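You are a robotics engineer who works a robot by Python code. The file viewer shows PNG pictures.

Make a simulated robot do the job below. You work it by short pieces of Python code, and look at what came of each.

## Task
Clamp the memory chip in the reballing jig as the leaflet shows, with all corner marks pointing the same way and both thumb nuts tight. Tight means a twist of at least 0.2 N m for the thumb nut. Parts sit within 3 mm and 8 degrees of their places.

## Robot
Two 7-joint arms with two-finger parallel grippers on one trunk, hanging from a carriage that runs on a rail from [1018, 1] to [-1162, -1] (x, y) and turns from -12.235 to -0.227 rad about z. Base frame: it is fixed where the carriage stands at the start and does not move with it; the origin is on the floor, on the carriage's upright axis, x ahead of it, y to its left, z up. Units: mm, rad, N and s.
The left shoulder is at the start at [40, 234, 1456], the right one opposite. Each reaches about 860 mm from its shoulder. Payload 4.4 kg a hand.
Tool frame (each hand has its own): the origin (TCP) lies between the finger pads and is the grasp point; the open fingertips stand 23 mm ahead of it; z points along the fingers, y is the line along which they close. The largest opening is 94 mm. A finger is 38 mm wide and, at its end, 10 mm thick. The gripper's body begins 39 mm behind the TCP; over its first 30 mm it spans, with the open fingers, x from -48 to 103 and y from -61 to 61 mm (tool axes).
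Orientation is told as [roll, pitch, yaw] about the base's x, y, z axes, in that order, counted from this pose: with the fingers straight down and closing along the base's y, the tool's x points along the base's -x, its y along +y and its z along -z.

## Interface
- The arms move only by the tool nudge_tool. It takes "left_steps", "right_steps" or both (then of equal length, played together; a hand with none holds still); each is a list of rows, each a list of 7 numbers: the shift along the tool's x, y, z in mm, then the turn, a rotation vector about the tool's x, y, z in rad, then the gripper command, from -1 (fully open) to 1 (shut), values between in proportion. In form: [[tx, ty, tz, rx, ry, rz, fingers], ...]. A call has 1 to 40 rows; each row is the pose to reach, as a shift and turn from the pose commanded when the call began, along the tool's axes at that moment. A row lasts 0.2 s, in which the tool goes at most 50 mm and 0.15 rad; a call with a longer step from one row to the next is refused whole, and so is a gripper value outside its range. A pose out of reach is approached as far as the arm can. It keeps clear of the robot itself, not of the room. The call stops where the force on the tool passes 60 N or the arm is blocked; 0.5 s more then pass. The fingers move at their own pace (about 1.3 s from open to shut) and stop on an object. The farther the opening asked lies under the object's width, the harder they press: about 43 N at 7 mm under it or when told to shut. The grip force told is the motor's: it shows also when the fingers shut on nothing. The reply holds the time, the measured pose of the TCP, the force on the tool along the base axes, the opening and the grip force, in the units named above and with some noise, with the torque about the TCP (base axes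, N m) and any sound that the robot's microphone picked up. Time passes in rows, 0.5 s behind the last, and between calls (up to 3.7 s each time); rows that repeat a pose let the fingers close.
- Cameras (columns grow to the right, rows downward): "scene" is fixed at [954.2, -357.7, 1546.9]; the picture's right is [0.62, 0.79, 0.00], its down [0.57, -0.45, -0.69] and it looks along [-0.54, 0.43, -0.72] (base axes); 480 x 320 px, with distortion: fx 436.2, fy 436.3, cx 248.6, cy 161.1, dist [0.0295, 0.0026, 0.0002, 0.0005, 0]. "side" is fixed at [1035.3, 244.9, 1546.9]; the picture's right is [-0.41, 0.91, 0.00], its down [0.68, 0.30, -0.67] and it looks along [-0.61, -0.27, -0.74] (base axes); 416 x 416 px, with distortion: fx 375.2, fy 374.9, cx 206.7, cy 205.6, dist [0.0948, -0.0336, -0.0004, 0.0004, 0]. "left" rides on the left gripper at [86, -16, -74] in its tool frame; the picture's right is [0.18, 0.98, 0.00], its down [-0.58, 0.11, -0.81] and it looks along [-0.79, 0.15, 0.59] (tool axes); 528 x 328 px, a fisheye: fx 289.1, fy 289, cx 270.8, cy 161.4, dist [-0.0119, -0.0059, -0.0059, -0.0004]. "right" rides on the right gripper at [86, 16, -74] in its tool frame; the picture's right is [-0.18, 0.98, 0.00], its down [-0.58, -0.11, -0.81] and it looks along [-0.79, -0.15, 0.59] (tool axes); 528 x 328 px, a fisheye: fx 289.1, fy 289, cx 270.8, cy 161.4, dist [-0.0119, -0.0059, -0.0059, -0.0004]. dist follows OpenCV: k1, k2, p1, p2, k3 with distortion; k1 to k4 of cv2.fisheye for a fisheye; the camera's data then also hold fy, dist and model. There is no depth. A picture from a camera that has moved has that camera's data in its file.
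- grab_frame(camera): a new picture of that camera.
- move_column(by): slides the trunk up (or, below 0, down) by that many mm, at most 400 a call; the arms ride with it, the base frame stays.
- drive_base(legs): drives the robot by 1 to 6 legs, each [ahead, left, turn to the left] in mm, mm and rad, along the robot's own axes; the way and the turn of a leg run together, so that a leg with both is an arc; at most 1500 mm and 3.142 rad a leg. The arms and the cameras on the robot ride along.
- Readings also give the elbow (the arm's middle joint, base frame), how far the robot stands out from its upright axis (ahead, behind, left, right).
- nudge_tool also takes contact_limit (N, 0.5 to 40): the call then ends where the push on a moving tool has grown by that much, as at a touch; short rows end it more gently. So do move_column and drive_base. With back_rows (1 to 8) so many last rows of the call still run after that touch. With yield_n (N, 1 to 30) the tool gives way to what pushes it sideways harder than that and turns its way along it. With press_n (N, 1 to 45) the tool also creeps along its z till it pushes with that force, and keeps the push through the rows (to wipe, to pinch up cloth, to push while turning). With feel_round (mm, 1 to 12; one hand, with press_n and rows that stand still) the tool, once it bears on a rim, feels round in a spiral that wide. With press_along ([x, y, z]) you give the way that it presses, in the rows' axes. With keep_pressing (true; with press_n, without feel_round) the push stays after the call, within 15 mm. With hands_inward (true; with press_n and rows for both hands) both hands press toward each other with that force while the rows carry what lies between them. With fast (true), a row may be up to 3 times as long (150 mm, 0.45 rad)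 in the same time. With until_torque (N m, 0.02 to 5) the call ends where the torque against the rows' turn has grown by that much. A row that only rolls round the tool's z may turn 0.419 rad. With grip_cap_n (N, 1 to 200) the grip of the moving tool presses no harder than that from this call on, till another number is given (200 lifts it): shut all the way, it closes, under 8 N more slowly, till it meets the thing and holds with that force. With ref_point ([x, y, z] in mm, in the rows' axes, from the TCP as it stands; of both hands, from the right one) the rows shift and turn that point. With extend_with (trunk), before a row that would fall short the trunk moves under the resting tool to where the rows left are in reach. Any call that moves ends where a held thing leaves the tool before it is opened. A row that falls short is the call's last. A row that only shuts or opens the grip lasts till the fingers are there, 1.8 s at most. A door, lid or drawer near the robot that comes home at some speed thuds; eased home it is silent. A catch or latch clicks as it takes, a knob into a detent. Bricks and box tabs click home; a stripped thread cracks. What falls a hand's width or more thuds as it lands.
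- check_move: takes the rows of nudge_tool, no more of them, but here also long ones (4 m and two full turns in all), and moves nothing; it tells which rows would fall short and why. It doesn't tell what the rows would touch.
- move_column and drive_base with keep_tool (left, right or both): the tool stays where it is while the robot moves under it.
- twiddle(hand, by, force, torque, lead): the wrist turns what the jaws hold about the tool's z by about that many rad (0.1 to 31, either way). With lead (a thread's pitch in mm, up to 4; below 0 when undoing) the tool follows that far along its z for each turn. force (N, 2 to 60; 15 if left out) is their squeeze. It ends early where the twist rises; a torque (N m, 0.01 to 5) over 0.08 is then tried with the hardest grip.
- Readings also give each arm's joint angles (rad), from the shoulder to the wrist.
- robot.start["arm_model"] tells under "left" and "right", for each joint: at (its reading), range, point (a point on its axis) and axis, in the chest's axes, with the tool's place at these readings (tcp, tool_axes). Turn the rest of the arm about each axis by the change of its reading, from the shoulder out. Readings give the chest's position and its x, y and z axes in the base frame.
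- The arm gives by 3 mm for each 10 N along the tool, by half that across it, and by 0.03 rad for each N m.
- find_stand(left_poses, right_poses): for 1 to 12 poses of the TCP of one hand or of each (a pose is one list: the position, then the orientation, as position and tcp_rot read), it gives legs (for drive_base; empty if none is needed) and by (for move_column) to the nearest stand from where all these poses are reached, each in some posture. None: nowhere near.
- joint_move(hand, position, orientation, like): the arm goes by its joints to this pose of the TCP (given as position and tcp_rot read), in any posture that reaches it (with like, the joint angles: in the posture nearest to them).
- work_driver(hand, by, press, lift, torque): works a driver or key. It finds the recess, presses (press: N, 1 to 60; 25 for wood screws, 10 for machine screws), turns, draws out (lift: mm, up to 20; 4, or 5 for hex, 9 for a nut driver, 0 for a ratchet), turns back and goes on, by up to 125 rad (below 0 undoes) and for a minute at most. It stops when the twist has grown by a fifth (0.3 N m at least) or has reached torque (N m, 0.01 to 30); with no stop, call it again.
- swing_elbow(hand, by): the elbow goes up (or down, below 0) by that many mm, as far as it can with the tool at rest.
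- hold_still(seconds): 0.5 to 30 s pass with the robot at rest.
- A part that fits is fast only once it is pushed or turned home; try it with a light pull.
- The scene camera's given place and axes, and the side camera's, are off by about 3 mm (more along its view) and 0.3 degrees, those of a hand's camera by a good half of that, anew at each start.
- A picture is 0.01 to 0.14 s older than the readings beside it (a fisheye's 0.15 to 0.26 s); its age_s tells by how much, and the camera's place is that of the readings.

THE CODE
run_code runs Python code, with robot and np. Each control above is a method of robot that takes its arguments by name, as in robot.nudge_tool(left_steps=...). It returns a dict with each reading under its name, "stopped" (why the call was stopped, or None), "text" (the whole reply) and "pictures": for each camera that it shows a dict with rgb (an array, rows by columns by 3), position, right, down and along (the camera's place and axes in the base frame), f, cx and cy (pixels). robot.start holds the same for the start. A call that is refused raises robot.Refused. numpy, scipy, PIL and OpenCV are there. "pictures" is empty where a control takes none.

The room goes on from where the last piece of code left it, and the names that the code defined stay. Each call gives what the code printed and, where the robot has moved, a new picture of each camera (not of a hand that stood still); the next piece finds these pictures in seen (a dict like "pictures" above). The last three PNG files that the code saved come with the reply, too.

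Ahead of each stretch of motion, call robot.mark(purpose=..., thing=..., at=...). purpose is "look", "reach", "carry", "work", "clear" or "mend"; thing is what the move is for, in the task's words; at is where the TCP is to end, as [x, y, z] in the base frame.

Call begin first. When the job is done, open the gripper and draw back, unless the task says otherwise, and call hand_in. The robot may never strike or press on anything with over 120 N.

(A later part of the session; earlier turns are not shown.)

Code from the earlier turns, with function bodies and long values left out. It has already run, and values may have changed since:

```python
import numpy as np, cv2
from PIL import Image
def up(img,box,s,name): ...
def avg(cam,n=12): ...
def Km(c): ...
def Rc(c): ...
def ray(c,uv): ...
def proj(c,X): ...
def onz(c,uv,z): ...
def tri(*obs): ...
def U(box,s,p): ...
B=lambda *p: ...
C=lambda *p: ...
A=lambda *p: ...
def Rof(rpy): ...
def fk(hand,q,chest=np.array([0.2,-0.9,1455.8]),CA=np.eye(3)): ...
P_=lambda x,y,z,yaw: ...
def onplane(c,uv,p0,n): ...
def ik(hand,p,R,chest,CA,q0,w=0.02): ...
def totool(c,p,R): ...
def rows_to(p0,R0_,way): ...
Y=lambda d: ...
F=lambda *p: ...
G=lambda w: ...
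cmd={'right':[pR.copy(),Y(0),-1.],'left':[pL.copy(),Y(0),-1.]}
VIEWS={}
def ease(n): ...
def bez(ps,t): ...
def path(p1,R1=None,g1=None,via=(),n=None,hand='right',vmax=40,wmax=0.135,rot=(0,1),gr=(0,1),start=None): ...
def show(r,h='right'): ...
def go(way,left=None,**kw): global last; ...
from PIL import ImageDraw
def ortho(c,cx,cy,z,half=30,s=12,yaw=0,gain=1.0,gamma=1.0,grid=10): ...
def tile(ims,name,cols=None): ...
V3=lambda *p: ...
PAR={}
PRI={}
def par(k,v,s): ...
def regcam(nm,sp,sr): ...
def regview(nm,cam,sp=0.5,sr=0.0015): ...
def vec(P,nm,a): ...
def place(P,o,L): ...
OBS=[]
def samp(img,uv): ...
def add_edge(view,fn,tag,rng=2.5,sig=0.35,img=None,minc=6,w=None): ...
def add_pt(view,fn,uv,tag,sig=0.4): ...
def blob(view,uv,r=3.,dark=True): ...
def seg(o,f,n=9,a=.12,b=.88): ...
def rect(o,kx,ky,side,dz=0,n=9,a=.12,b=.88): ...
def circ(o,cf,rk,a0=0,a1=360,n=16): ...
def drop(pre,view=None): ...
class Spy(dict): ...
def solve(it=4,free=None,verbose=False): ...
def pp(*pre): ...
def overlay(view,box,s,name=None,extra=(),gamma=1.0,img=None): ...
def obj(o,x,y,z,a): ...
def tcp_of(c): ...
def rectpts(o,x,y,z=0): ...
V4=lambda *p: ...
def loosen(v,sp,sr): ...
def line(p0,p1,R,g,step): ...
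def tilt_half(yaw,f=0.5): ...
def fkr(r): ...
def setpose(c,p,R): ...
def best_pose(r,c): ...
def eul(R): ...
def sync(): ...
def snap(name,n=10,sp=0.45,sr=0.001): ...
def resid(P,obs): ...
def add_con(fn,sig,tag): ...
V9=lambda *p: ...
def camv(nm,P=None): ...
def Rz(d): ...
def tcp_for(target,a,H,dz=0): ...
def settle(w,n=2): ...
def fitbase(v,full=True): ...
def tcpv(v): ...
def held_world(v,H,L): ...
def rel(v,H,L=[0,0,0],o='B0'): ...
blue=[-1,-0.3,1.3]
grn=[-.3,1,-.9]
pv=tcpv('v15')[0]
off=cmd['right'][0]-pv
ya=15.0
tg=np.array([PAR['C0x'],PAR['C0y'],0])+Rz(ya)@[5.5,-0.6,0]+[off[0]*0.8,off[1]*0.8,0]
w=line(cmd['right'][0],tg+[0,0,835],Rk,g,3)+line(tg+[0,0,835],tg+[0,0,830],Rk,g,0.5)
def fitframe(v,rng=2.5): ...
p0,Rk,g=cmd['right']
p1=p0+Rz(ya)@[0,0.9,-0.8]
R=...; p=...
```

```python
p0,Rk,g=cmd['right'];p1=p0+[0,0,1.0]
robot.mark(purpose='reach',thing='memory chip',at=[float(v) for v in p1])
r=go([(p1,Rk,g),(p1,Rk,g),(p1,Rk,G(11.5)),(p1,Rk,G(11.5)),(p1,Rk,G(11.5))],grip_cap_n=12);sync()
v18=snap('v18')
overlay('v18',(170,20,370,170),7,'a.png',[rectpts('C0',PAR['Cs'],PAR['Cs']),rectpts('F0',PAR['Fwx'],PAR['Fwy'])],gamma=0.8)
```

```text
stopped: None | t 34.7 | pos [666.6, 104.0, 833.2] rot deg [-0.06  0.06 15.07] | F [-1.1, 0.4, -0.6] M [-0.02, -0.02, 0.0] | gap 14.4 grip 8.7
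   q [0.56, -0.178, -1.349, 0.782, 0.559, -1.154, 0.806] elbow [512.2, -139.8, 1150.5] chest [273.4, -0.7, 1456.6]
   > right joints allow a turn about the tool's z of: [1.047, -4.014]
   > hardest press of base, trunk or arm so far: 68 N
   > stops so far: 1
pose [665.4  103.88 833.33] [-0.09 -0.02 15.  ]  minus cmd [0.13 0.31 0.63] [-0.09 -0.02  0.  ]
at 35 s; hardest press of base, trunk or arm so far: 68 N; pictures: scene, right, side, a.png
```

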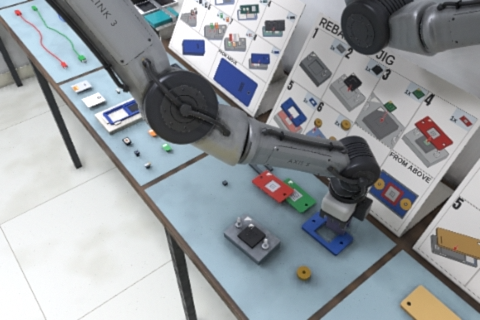

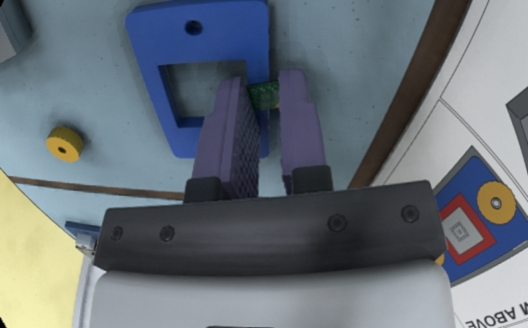

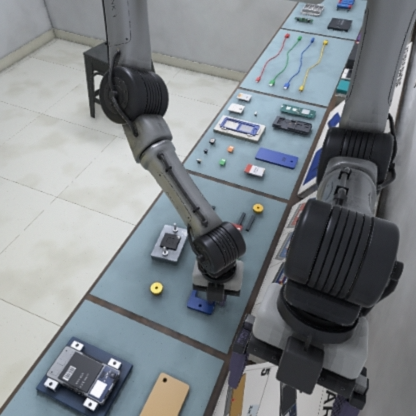

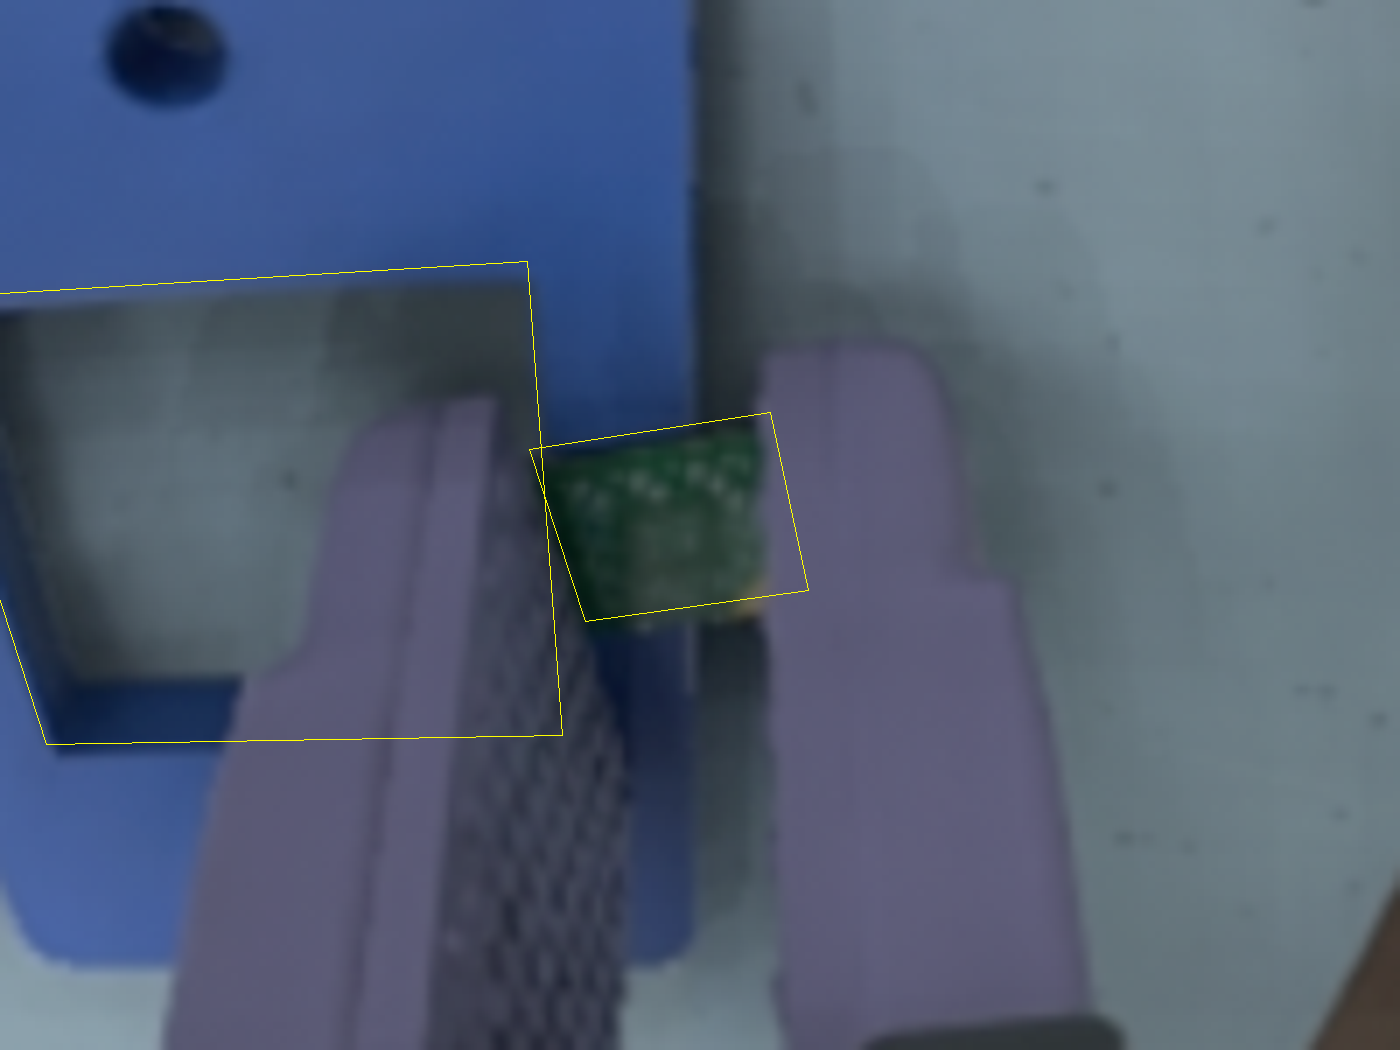

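```python
p0=cmd['right'][0];g=G(11.5)
tg=np.array([PAR['B0x'],PAR['B0y'],0])+Rz(98.3)@[5,0,0]+[0,0,868]
robot.mark(purpose='carry',thing='memory chip into the nest',at=[float(tg[0]),float(tg[1]),846.5])
w=line(p0,p0+[0,0,4],Rk,g,2)
w+=path(tg,Y(98.3),g,via=[p0+[0,0,75],tg+[0,45,35]],rot=(0.1,0.95),start=w[-1],wmax=0.148)
for a,b,c in w[::2]: print(np.round(a),eul(b)[2],end='; ')
print(len(w),robot.check_move(right_steps=rows_to(*cmd['right'][:2],w))['text'])
r=go(settle(w));sync()
v19=snap('v19')
overlay('v19',(130,0,400,170),6,'a.png',[rectpts('B0',PAR['BL'],PAR['BW']),rectpts('B0',40,40,5.5),rectpts('B0',16,16,5.5)],gamma=0.7)
```

```text
[665. 104. 835.] 15.0; [665. 103. 845.] 15.0; [660.  97. 864.] 20.1; [647.  80. 881.] 34.24; [628.  52. 891.] 50.12; [608.  19. 892.] 66.35; [592. -12. 886.] 81.54; [583. -35. 877.] 94.29; [581. -49. 868.] 98.3; 17 every row is in reach
stopped: None | t 38.6 | pos [582.3, -49.3, 868.8] rot deg [ 6.000e-02 -6.000e-02  9.803e+01] | F [-0.2, -0.8, -0.7] M [-0.01, 0.0, 0.01] | gap 14.4 grip 8.8
   q [0.7, 0.363, -1.766, 1.592, 0.677, -1.183, -0.215] elbow [540.8, -339.6, 1174.1] chest [273.3, -0.7, 1456.5]
   > right joints allow a turn about the tool's z of: [4.363, -3.316]
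   > hardest press of base, trunk or arm so far: 68 N
   > stops so far: 1
pose [581.21 -49.72 868.54] [ 5.000e-02 -1.300e-01  9.807e+01]  minus cmd [ 0.17 -0.89  0.54] [ 0.05 -0.13 -0.23]
at 39 s; hardest press of base, trunk or arm so far: 68 N; pictures: scene, right, side, a.png
```

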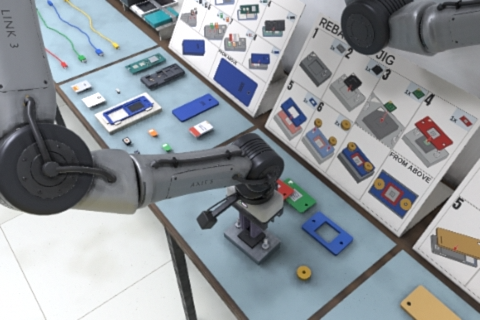

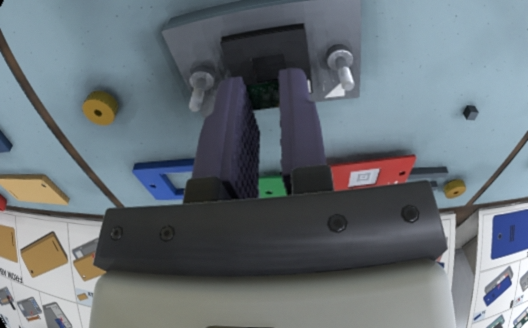

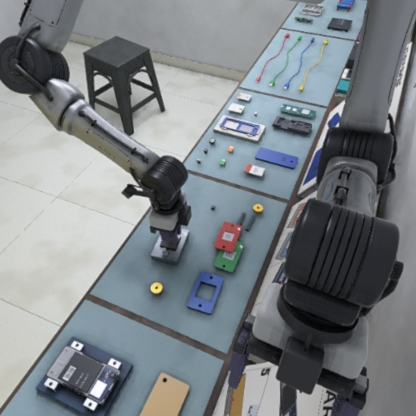

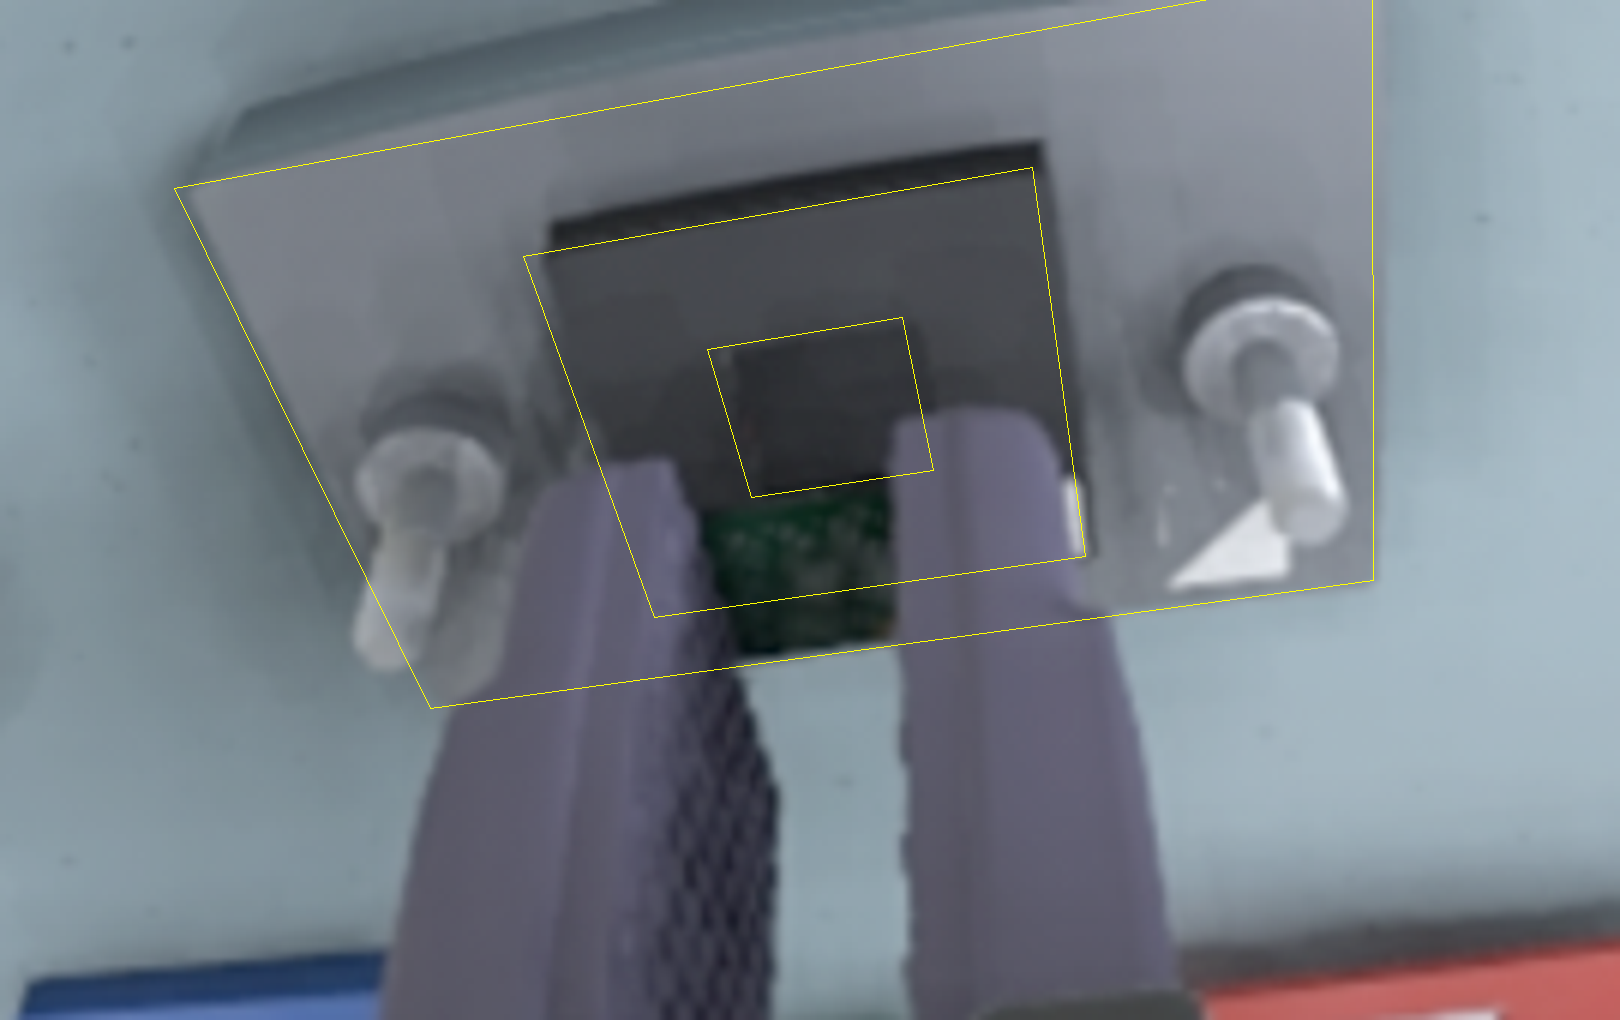

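```python
def tcpz(v): return lambda P:(lambda c,t:(c['position']-Rc(c).T@Rc(t)@t['position'])[2])(camv(v,P),camv('T',P))
par('tip',23.2,0.4);PRI['Tz']=(802,3)
add_con(lambda P:tcpz('v17')(P)-P['F0z']-P['tip'],0.15,'kt1');add_con(lambda P:tcpz('v6')(P)-P['Tz']-P['tip']-0.1,0.2,'kt2');add_con(lambda P:P['tip']-P['fz']-0.1,0.3,'kt3')
drop('kF');add_con(lambda P:P['F0z']-P['Fh']-P['Tz'],0.4,'kF')
obj('N1',PAR['B0x'],PAR['B0y'],822.8,8.3);par('Np',15.8,1);par('Nd',1.2,0.5)
add_con(lambda P:np.array([P['N1x']-P['B0x'],P['N1y']-P['B0y'],(P['N1a']-P['B0a'])*0.5]),0.3,'kN1')
add_con(lambda P:tcpz('v12')(P)+P['NHz']-P['N1z'],0.2,'kN1z')
V19=lambda *p:U((130,0),6,p)
add_pt('v19',lambda P:place(P,'B0',[-P['S'],0,P['Coh']]),V19(1261,358),'collar',0.7)
add_pt('v19',lambda P:place(P,'B0',[P['S'],0,P['Coh']]),V19(429,485),'collar',0.7)
add_pt('v19',lambda P:place(P,'nB',[0,0,0]),blob('v19',(97,112),5),'nBhole',0.3)
V13=lambda *p:U((160,0),5,p)
add_pt('v13',lambda P:place(P,'B0',[-P['S'],0,P['Coh']]),V13(481,127),'collar',0.7)
add_pt('v13',lambda P:place(P,'B0',[P['S'],0,P['Coh']]),V13(615,693),'collar',0.7)
solve()
def fit98(v,rng):
    drop('B0',v);drop('N1',v)
    add_edge(v,rect('N1','Ns','Ns','+x',a=.05,b=.5),'N1+x',rng=rng,minc=4)
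    add_edge(v,rect('N1','Ns','Ns','-x',a=.05,b=.5),'N1-x',rng=rng,minc=4)
    add_edge(v,rect('B0','Bp','Bp','-y'),'B0p-y',rng=rng,minc=4)
    add_edge(v,rect('N1','Ns','Ns','-y'),'N1-y',rng=1.2,minc=3)
    add_edge(v,rect('B0','BL','BW','+x',a=.05,b=.45),'B0+x',rng=rng,minc=4)
    add_edge(v,rect('B0','BL','BW','-x',a=.2,b=.9),'B0-x',rng=rng,minc=4)
    add_edge(v,circ('B0',lambda P:[-P['S'],0,P['Coh']],'Cor',160,400,14),'B0col',rng=rng,minc=4)
    add_edge(v,circ('B0',lambda P:[P['S'],0,P['Coh']],'Cor',150,390,14),'B0col',rng=rng,minc=4)
for k in(2.5,1.5):
    fit98('v19',k)
    add_edge('v19',rect('B0','BL','BW','+y',a=.03,b=.25),'B0+y',rng=k,minc=4)
    v='v13';drop('N1',v);drop('B0',v)
    for s,a,b in(('+x',.05,.95),('-y',.1,.9),('+y',.35,.9)): add_edge(v,rect('N1','Ns','Ns',s,a=a,b=b),'N1'+s,rng=k)
    add_edge(v,rect('B0','Bp','Bp','-x',a=.55,b=.92),'B0p-x',rng=k,minc=3)
    add_edge(v,rect('B0','BL','BW','-y',a=.05,b=.3),'B0-y',rng=k,minc=4);add_edge(v,rect('B0','BL','BW','+y',a=.05,b=.3),'B0+y',rng=k,minc=4)
    add_edge(v,rect('B0','BL','BW','+x',a=.08,b=.4),'B0+x',rng=k,minc=4)
    add_edge(v,circ('B0',lambda P:[-P['S'],0,P['Coh']],'Cor',70,290,14),'B0col',rng=k,minc=4)
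    solve()
pp('N','B','Co','S','Cr','tip','Tz','F0','Fh','fz');pp('Vv19')
def stretch(I,lo=2,hi=98,box=None):
    a=np.array(I).astype(float);m=a if box is None else a[box[1]:box[3],box[0]:box[2]]
    l,h=np.percentile(m,[lo,hi]);return Image.fromarray(np.clip((a-l)/(h-l)*255,0,255).astype(np.uint8))
def oN(v,o,half=12,s=22,dz=0,box=None):
    I=ortho(camv(v),PAR[o+'x'],PAR[o+'y'],PAR[o+'z']+dz,half,s,yaw=PAR[o+'a'],grid=0);n=I.width
    I=stretch(I,1,99,box or (int(n*.12),int(n*.12),int(n*.88),int(n*.88)));d=ImageDraw.Draw(I)
    for x in(-8,0,8):
        for y in(-8,0,8):
            a=(x+half)*s;b=(half-y)*s;d.line([a-6,b,a+6,b],fill=(255,0,255));d.line([a,b-6,a,b+6],fill=(255,0,255))
    return I
tile([oN('v5','N0'),oN('v6','N0'),oN('v7','N0'),oN('v3','N0'),oN('v13','N1'),oN('v19','N1',box=(30,300,500,500))],'b.png',3)
overlay('v19',(130,0,400,170),6,'a.png',[rectpts('N1',16,16)],gamma=0.7)
```

```text
rms 0.287 n 172
   T finger [ 1.57 -0.61]
   T finger [-1.11  0.05]
   v9 stud1 [-1.01  0.57]
rms 0.304 n 189
   T finger [ 1.66 -0.52]
   T finger [0.81 0.36]
   T finger [-0.94  0.2 ]
   v9 stud1 [-0.86  0.54]
rms 0.295 n 189
   T finger [ 1.64 -0.52]
   T finger [-0.96  0.2 ]
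   v9 stud1 [-0.86  0.54]
Cr_t0=1.06(0.25) Cr_r0=0.0031(0.0013) Cr_t1=-0.72(0.32) Cr_r1=0.0003(0.0013) Cr_t2=-1.38(0.35) Cr_r2=-0.0009(0.0011) N0x=390.06(0.36) N0y=-92.50(0.42) N0z=810.94(0.44) N0a=1.21(0.20) Ns=39.96(0.12) Nh=9.02(0.17) F0x=661.92(0.32) F0y=75.21(0.29) F0z=809.57(0.35) F0a=4.36(0.10) S=35.72(0.08) B0x=581.33(0.29) B0y=-53.94(0.25) B0z=817.69(0.36) B0a=8.04(0.13) BL=95.52(0.27) BW=63.70(0.16) Bp=40.82(0.15) Sh=26.94(0.40) fz=23.15(0.31) Tz=801.75(0.40) NHx=-0.49(0.34) NHy=-0.14(0.21) NHz=-18.95(0.33) NHa=0.00(0.46) NHry=0.16(0.26) Cor=6.32(0.05) Coh=5.55(0.17) Sr=3.00(-1.00) Fh=7.68(0.14) tip=23.36(0.28) N1x=580.89(0.30) N1y=-54.24(0.26) N1z=823.55(0.37) N1a=8.04(0.29) Np=15.80(-1.00) Nd=1.20(-1.00)
Vv19_t0=-0.23(0.34) Vv19_r0=-0.0000(0.0010) Vv19_t1=-0.18(0.27) Vv19_r1=-0.0003(0.0009) Vv19_t2=0.21(0.32) Vv19_r2=0.0002(0.0009)
at 39 s; hardest press of base, trunk or arm so far: 68 N; pictures: b.png, a.png
```

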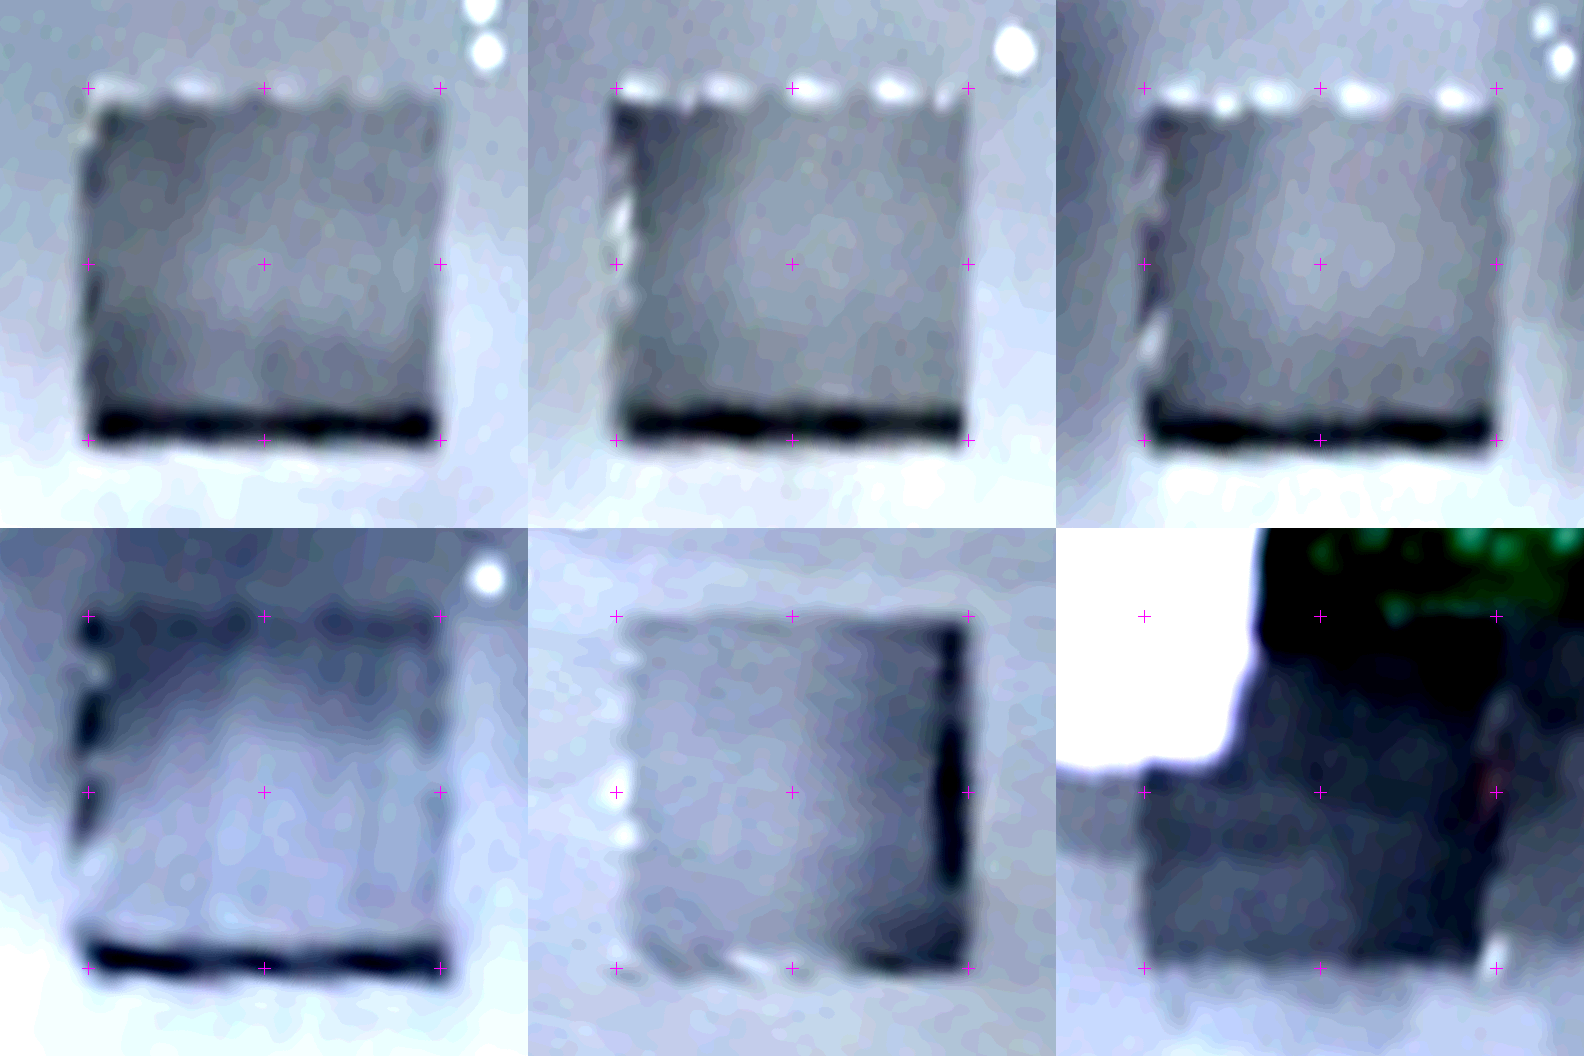

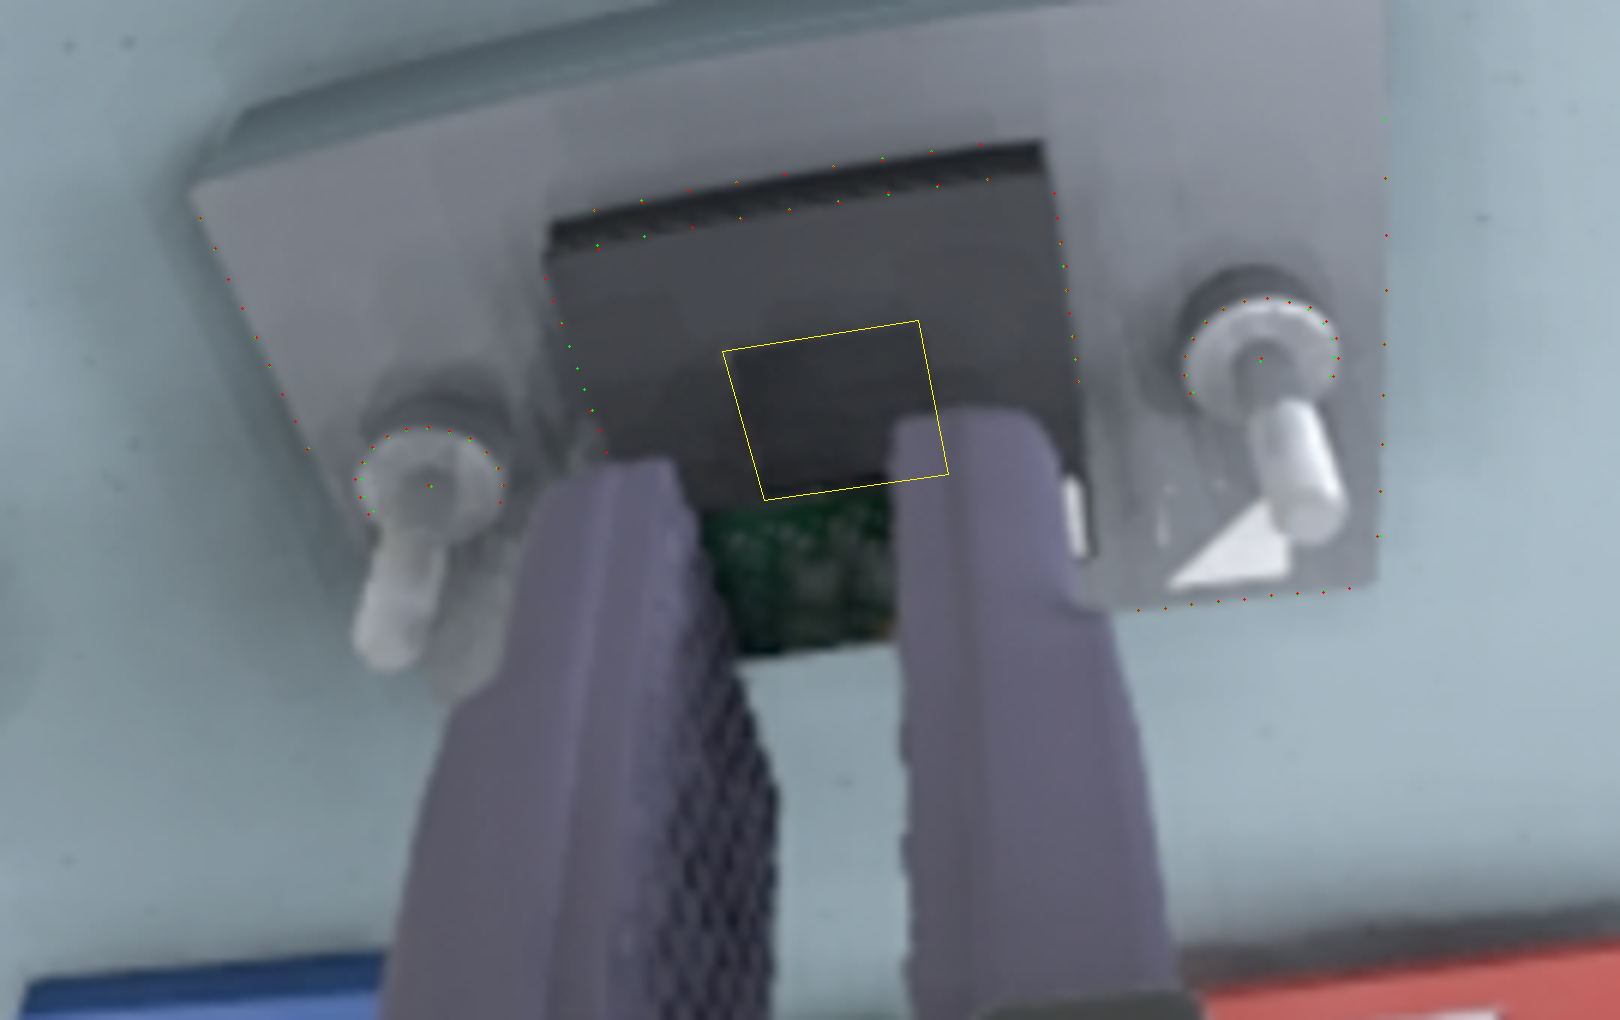

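```python
par('fd',0,0.6);drop('finger')
for v in('v6','v15','v17','v18','v19','r0'):
    VIEWS['H:'+v]=VIEWS[v]
VIEWS['r0']['gap']=94.2
def fitfing(v,rng):
    gp=VIEWS[v]['gap']/2
    add_edge('H:'+v,seg(None,lambda P:([-P['fx'],-gp-P['fd'],-2],[-P['fx'],-gp-P['fd'],-P['fz']+3]),n=7),'fingL',rng=rng,minc=3,sig=0.5)
    add_edge('H:'+v,seg(None,lambda P:([-P['fx'],-gp-0.5,-P['fz']],[-P['fx'],-gp-3.5,-P['fz']]),n=4),'fingLt',rng=rng,minc=3,sig=0.5)
    add_edge('H:'+v,seg(None,lambda P:([-P['fx'],gp+0.5,-P['fz']],[-P['fx'],gp+3.5,-P['fz']]),n=4),'fingRt',rng=rng,minc=3,sig=0.5)
    add_edge('H:'+v,seg(None,lambda P:([-P['fx'],gp+P['fd'],-14],[-P['fx'],gp+P['fd'],-P['fz']+0.5]),n=7),'fingR',rng=rng,minc=3,sig=0.5)
obj('CH',-5.3,0,-22,0);PRI['CHa']=(0,0.2);PRI['CHy']=(0,0.3);PRI['Ch']=(1.35,0.15);PRI['Cs']=(15,0.1)
add_con(lambda P:P['CHz']-P['Ch']+P['tip']+0.1,0.1,'kCH')
for k in(2.5,1.5):
    drop('fing');drop('CH')
    for v in('v15','v17','v18','v19'): fitfing(v,k)
    add_edge('H:v19',rect('CH','Cs','Cs','+x',a=.15,b=.7),'CH+x',rng=k,minc=3)
    add_edge('H:v19',rect('CH','Cs','Cs','-x',a=.15,b=.8),'CH-x',rng=k,w=[-1,1.2,-.2],minc=2)
    add_edge('H:v18',rect('CH','Cs','Cs','-x',a=.15,b=.8),'CH-x',rng=k,w=[-.2,1.2,-1],minc=2)
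    add_edge('H:v18',rect('CH','Cs','Cs','+x',a=.15,b=.7),'CH+x',rng=k,w=[0,1.2,-1],minc=2)
    add_edge('H:v19',rect('CH','Cs','Cs','-y'),'CH-y',rng=k,w=[-1,1,-1],minc=2)
    solve()
pp('CH','Ch','f','Cr','N1','tip')
for o,rr in zip(OBS,resid(PAR,OBS)):
    if o['tag'].startswith(('fing','CH')): print(o['view'],o['tag'],np.round(np.median(rr),2),end='; ')
print();rel('v19','CH',[0,0,-PAR['Ch']],'N1')
tile([overlay('H:v19',(215,55,315,135),9,None,[rectpts('CH',15,15)],gamma=0.5),overlay('H:v18',(215,55,315,135),9,None,[rectpts('CH',15,15)],gamma=0.5)],'a.png')
```

```text
rms 0.337 n 205
   v9 stud1 [-0.84  0.57]
   H:v17 fingLt [0.83 1.18]
   H:v17 fingRt [0.76 0.53]
   H:v17 fingR [-0.98  0.51]
   H:v18 fingRt [-0.73  0.23]
rms 0.332 n 208
   v9 stud1 [-0.85  0.56]
   H:v15 fingR [0.78 0.81]
   H:v17 fingR [-0.92  0.45]
   H:v19 fingL [-1.21  0.84]
Cr_t0=0.77(0.16) Cr_r0=0.0030(0.0013) Cr_t1=-0.66(0.34) Cr_r1=0.0007(0.0013) Cr_t2=-1.58(0.36) Cr_r2=-0.0013(0.0011) fx=18.24(0.34) fz=23.26(0.32) Ch=1.30(0.14) tip=23.34(0.28) N1x=580.87(0.31) N1y=-54.56(0.22) N1z=823.58(0.37) N1a=8.02(0.29) fd=-0.17(0.06) CHx=-6.01(0.36) CHy=-0.43(0.12) CHz=-22.13(0.33) CHa=-0.01(0.20)
H:v15 fingL -0.21; H:v15 fingLt 0.04; H:v15 fingRt 0.17; H:v15 fingR 0.78; H:v17 fingL 0.13; H:v17 fingLt -0.11; H:v17 fingRt 0.47; H:v17 fingR -0.92; H:v18 fingL 0.36; H:v18 fingLt 0.24; H:v18 fingRt -0.68; H:v18 fingR 0.27; H:v19 fingL -1.21; H:v19 fingLt 0.29; H:v19 fingRt 0.32; H:v19 fingR 0.17; H:v19 CH+x 0.21; H:v19 CH-x -0.18; H:v18 CH-x 0.32; H:v18 CH+x -0.39; H:v19 CH-y -0.1; 
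v19 CH in N1 [ 1.28 -1.36 21.21] yaw off 90.07 tcp [581.08 -49.88 868.23] [ 7.000e-02 -1.200e-01  9.809e+01]
at 39 s; hardest press of base, trunk or arm so far: 68 N; pictures: a.png
```

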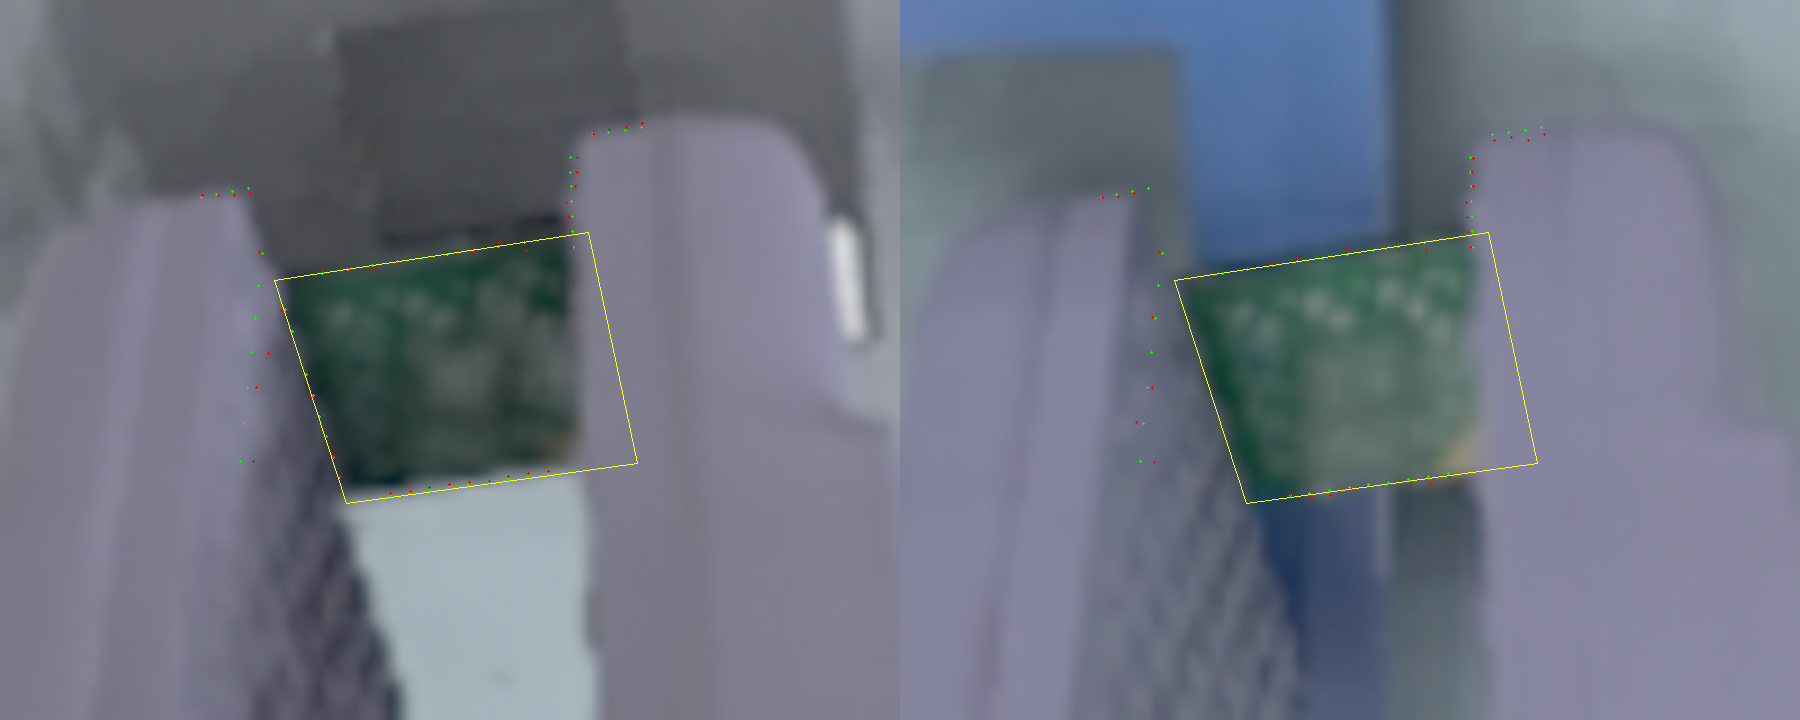

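```python
OBS[:]=[o for o in OBS if o['tag'] not in('fingL','fingR')]
par('fd',1.0,0.7)
for uv,x,y in((U((100,80),8,(468,111)),1,-1),(U((100,80),8,(708,497)),-1,-1),(U((350,50),8,(197,84)),1,1)): add_pt('T',lambda P,x=x,y=y:np.array([x*P['fx'],y*(47.1+P['fd']),P['fz']]),uv,'fingP',0.8)
add_pt('H:v18',lambda P:np.array([-P['fx'],-7.2-P['fd'],-P['fz']]),U((170,20),7,(497,397)),'fingP',0.6)
add_pt('H:v17',lambda P:np.array([-P['fx'],-12.3-P['fd'],-P['fz']]),U((170,20),7,(413,411)),'fingP',0.6)
add_pt('H:v15',lambda P:np.array([-P['fx'],-15.15-P['fd'],-P['fz']]),U((160,20),6,(379,361)),'fingP',0.6)
add_pt('H:v15',lambda P:np.array([-P['fx'],15.15+P['fd'],-P['fz']]),U((160,20),6,(835,288)),'fingP',0.6)
add_pt('H:v6',lambda P:np.array([-P['fx'],28+P['fd'],-P['fz']]),U((160,30),6,(1020,207)),'fingP',0.6)
add_pt('H:v6',lambda P:np.array([-P['fx'],-28-P['fd'],-P['fz']]),U((160,30),6,(216,334)),'fingP',0.6)
solve();pp('CH','Ch','f','Cr','N1','tip')
d=rel('v19','CH',[0,0,-PAR['Ch']],'N1')
p0,Rk,g=cmd['right'];p1=p0-Rz(PAR['N1a'])@[d[0],d[1],d[2]-2.2]
r=go(settle(path(p1,Rk,g,vmax=8)));sync()
v20=snap('v20')
def fit98(v,rng):
    drop('B0',v);drop('N1',v)
    add_edge(v,rect('N1','Ns','Ns','+x',a=.03,b=.3,n=6),'N1+x',rng=rng,minc=4)
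    add_edge(v,rect('N1','Ns','Ns','-x',a=.03,b=.3,n=6),'N1-x',rng=rng,minc=4)
    add_edge(v,rect('B0','Bp','Bp','-y'),'B0p-y',rng=rng,minc=4)
    add_edge(v,rect('N1','Ns','Ns','-y'),'N1-y',rng=1.2,minc=3)
    add_edge(v,rect('B0','BL','BW','+x',a=.05,b=.45),'B0+x',rng=rng,minc=4)
    add_edge(v,rect('B0','BL','BW','-x',a=.2,b=.9),'B0-x',rng=rng,minc=4)
    add_edge(v,circ('B0',lambda P:[-P['S'],0,P['Coh']],'Cor',160,400,14),'B0col',rng=rng,minc=4)
    add_edge(v,circ('B0',lambda P:[P['S'],0,P['Coh']],'Cor',150,390,14),'B0col',rng=rng,minc=4)
for k in(2.5,1.5): fit98('v20',k);solve()
d=rel('v20','CH',[0,0,-PAR['Ch']],'N1')
overlay('v20',(130,10,400,190),6,'a.png',[rectpts('N1',16,16)],gamma=0.6)
```

```text
rms 0.303 n 209
   v9 stud1 [-0.86  0.53]
Cr_t0=1.30(0.17) Cr_r0=0.0030(0.0012) Cr_t1=-0.65(0.32) Cr_r1=0.0009(0.0012) Cr_t2=-1.74(0.34) Cr_r2=-0.0013(0.0011) fx=18.13(0.25) fz=23.27(0.31) Ch=1.28(0.14) tip=23.36(0.28) N1x=580.72(0.29) N1y=-54.15(0.22) N1z=823.58(0.37) N1a=8.00(0.29) fd=0.97(0.13) CHx=-5.90(0.31) CHy=-0.00(0.13) CHz=-22.17(0.33) CHa=-0.00(0.20)
v19 CH in N1 [ 1.34 -1.33 21.22] yaw off 90.09 tcp [581.43 -49.49 868.27] [ 5.000e-02 -1.300e-01  9.809e+01]
stopped: None | t 39.8 | pos [580.1, -47.6, 848.4] rot deg [ 6.000e-02 -6.000e-02  9.803e+01] | F [0.5, 0.1, -0.6] M [0.0, 0.02, -0.01] | gap 14.4 grip 8.9
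   q [0.675, 0.339, -1.77, 1.52, 0.667, -1.143, -0.232] elbow [535.6, -333.8, 1167.3] chest [273.4, -0.8, 1456.5]
   > right joints allow a turn about the tool's z of: [4.363, -3.316]
   > hardest press of base, trunk or arm so far: 68 N
   > stops so far: 1
pose [579.69 -48.41 848.82] [ 5.000e-02 -1.100e-01  9.801e+01]  minus cmd [ 0.15 -0.71 -0.16] [ 0.05 -0.11 -0.29]
rms 0.302 n 216
   v9 stud1 [-0.82  0.47]
rms 0.303 n 217
   v9 stud1 [-0.84  0.48]
v20 CH in N1 [0.26 0.95 1.69] yaw off 90.06 tcp [580.04 -47.63 848.77] [ 4.000e-02 -1.300e-01  9.802e+01]
at 40 s; hardest press of base, trunk or arm so far: 68 N; pictures: scene, right, side, a.png
```

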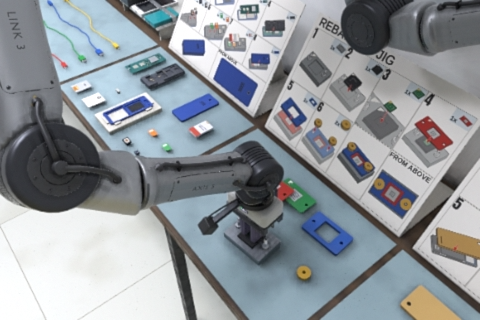

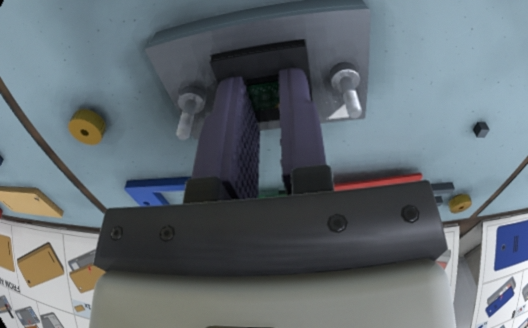

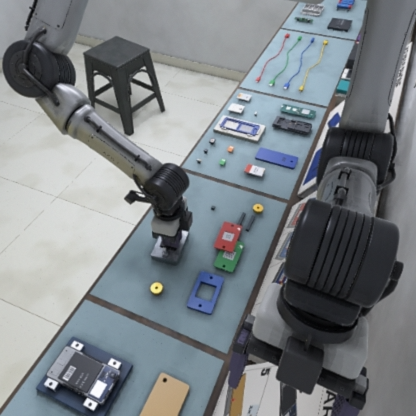

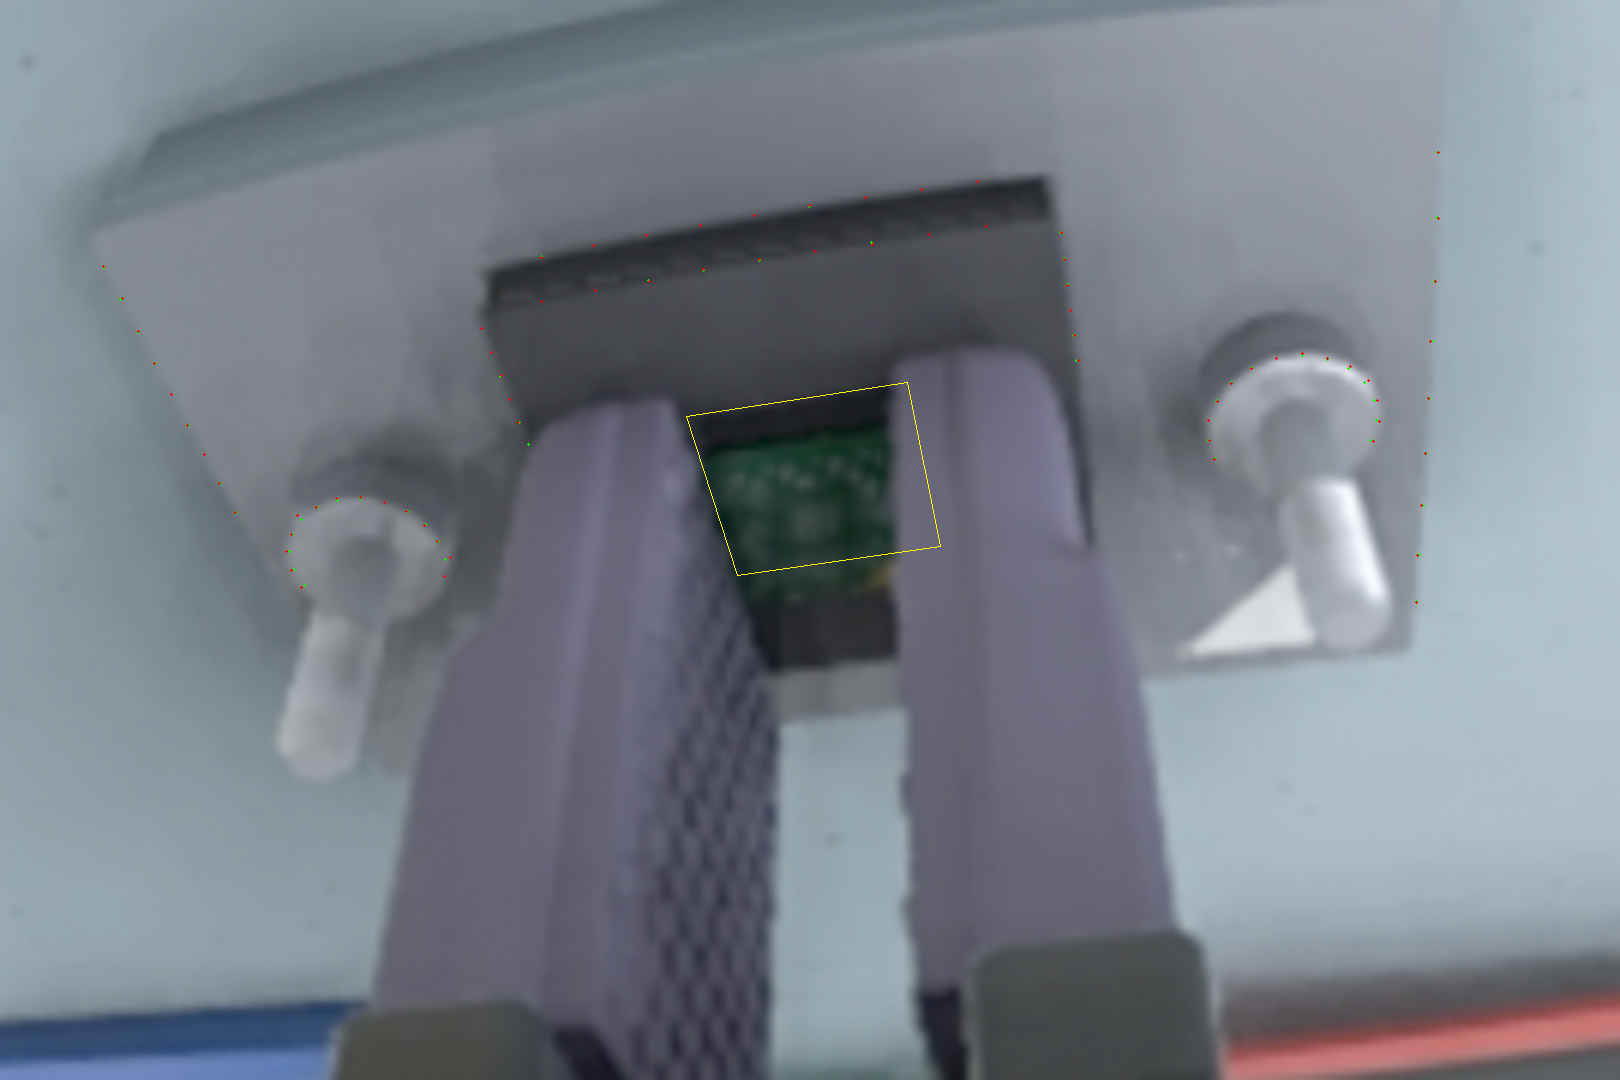

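```python
p0,Rk,g=cmd['right'];p1=p0-Rz(PAR['N1a'])@[0.26,0.8,0.3]
r=go([(p1,Rk,g)]+line(p1,p1+[0,0,-4.5],Rk,g,0.45),contact_limit=2.2);sync()
v21=snap('v21')
for k in(2.5,1.5):
    fit98('v21',k);add_edge('v21',rect('N1','Ns','Ns','+y',a=.5,b=.75,n=5),'N1+y',rng=k,minc=4);solve()
d=rel('v21','CH',[0,0,-PAR['Ch']],'N1')
overlay('v21',(190,30,340,140),10,'a.png',[rectpts('N1',16,16),held_world('v21','CH',[[-7.5,7.5,0],[-7.5,-7.5,0],[7.5,-7.5,0],[7.5,7.5,0]])],gamma=0.5)
```

```text
stopped: stopped in row 6 (right hand): the force on the tool changed by as much as was asked; the commanded pose now lies on the row's line, as far along as the tool got | t 41.6 | pos [578.8, -47.0, 847.2] rot deg [ 6.000e-02 -6.000e-02  9.803e+01] | F [0.0, 0.0, 0.3] M [0.02, -0.04, 0.04] | gap 14.4 grip 9.2
   q [0.674, 0.34, -1.77, 1.517, 0.665, -1.138, -0.234] elbow [533.5, -332.6, 1167.5] chest [273.4, -0.8, 1456.5]
   > right joints allow a turn about the tool's z of: [4.363, -3.316]
   > hardest press of base, trunk or arm so far: 68 N
   > stops so far: 1
   > stopped in row 6 (right hand): the force on the tool changed by as much as was asked; the commanded pose now lies on the row's line, as far along as the tool got
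pose [578.76 -48.91 847.21] [ 4.000e-02 -1.300e-01  9.806e+01]  minus cmd [-0.04 -1.91  0.01] [ 0.04 -0.13 -0.24]
rms 0.319 n 226
   v9 stud1 [-0.84  0.46]
   v19 collar [0.07 0.83]
   v13 collar [-0.26  0.82]
   T fingP [-0.46  0.8 ]
rms 0.305 n 226
   v9 stud1 [-0.84  0.47]
   v19 collar [0.09 0.8 ]
   v13 collar [-0.25  0.81]
   T fingP [-0.44  0.82]
v21 CH in N1 [-0.47 -0.54  0.04] yaw off 90.11 tcp [579.33 -49.09 847.1 ] [ 3.000e-02 -1.400e-01  9.805e+01]
at 42 s; hardest press of base, trunk or arm so far: 68 N; pictures: scene, side, a.png
```

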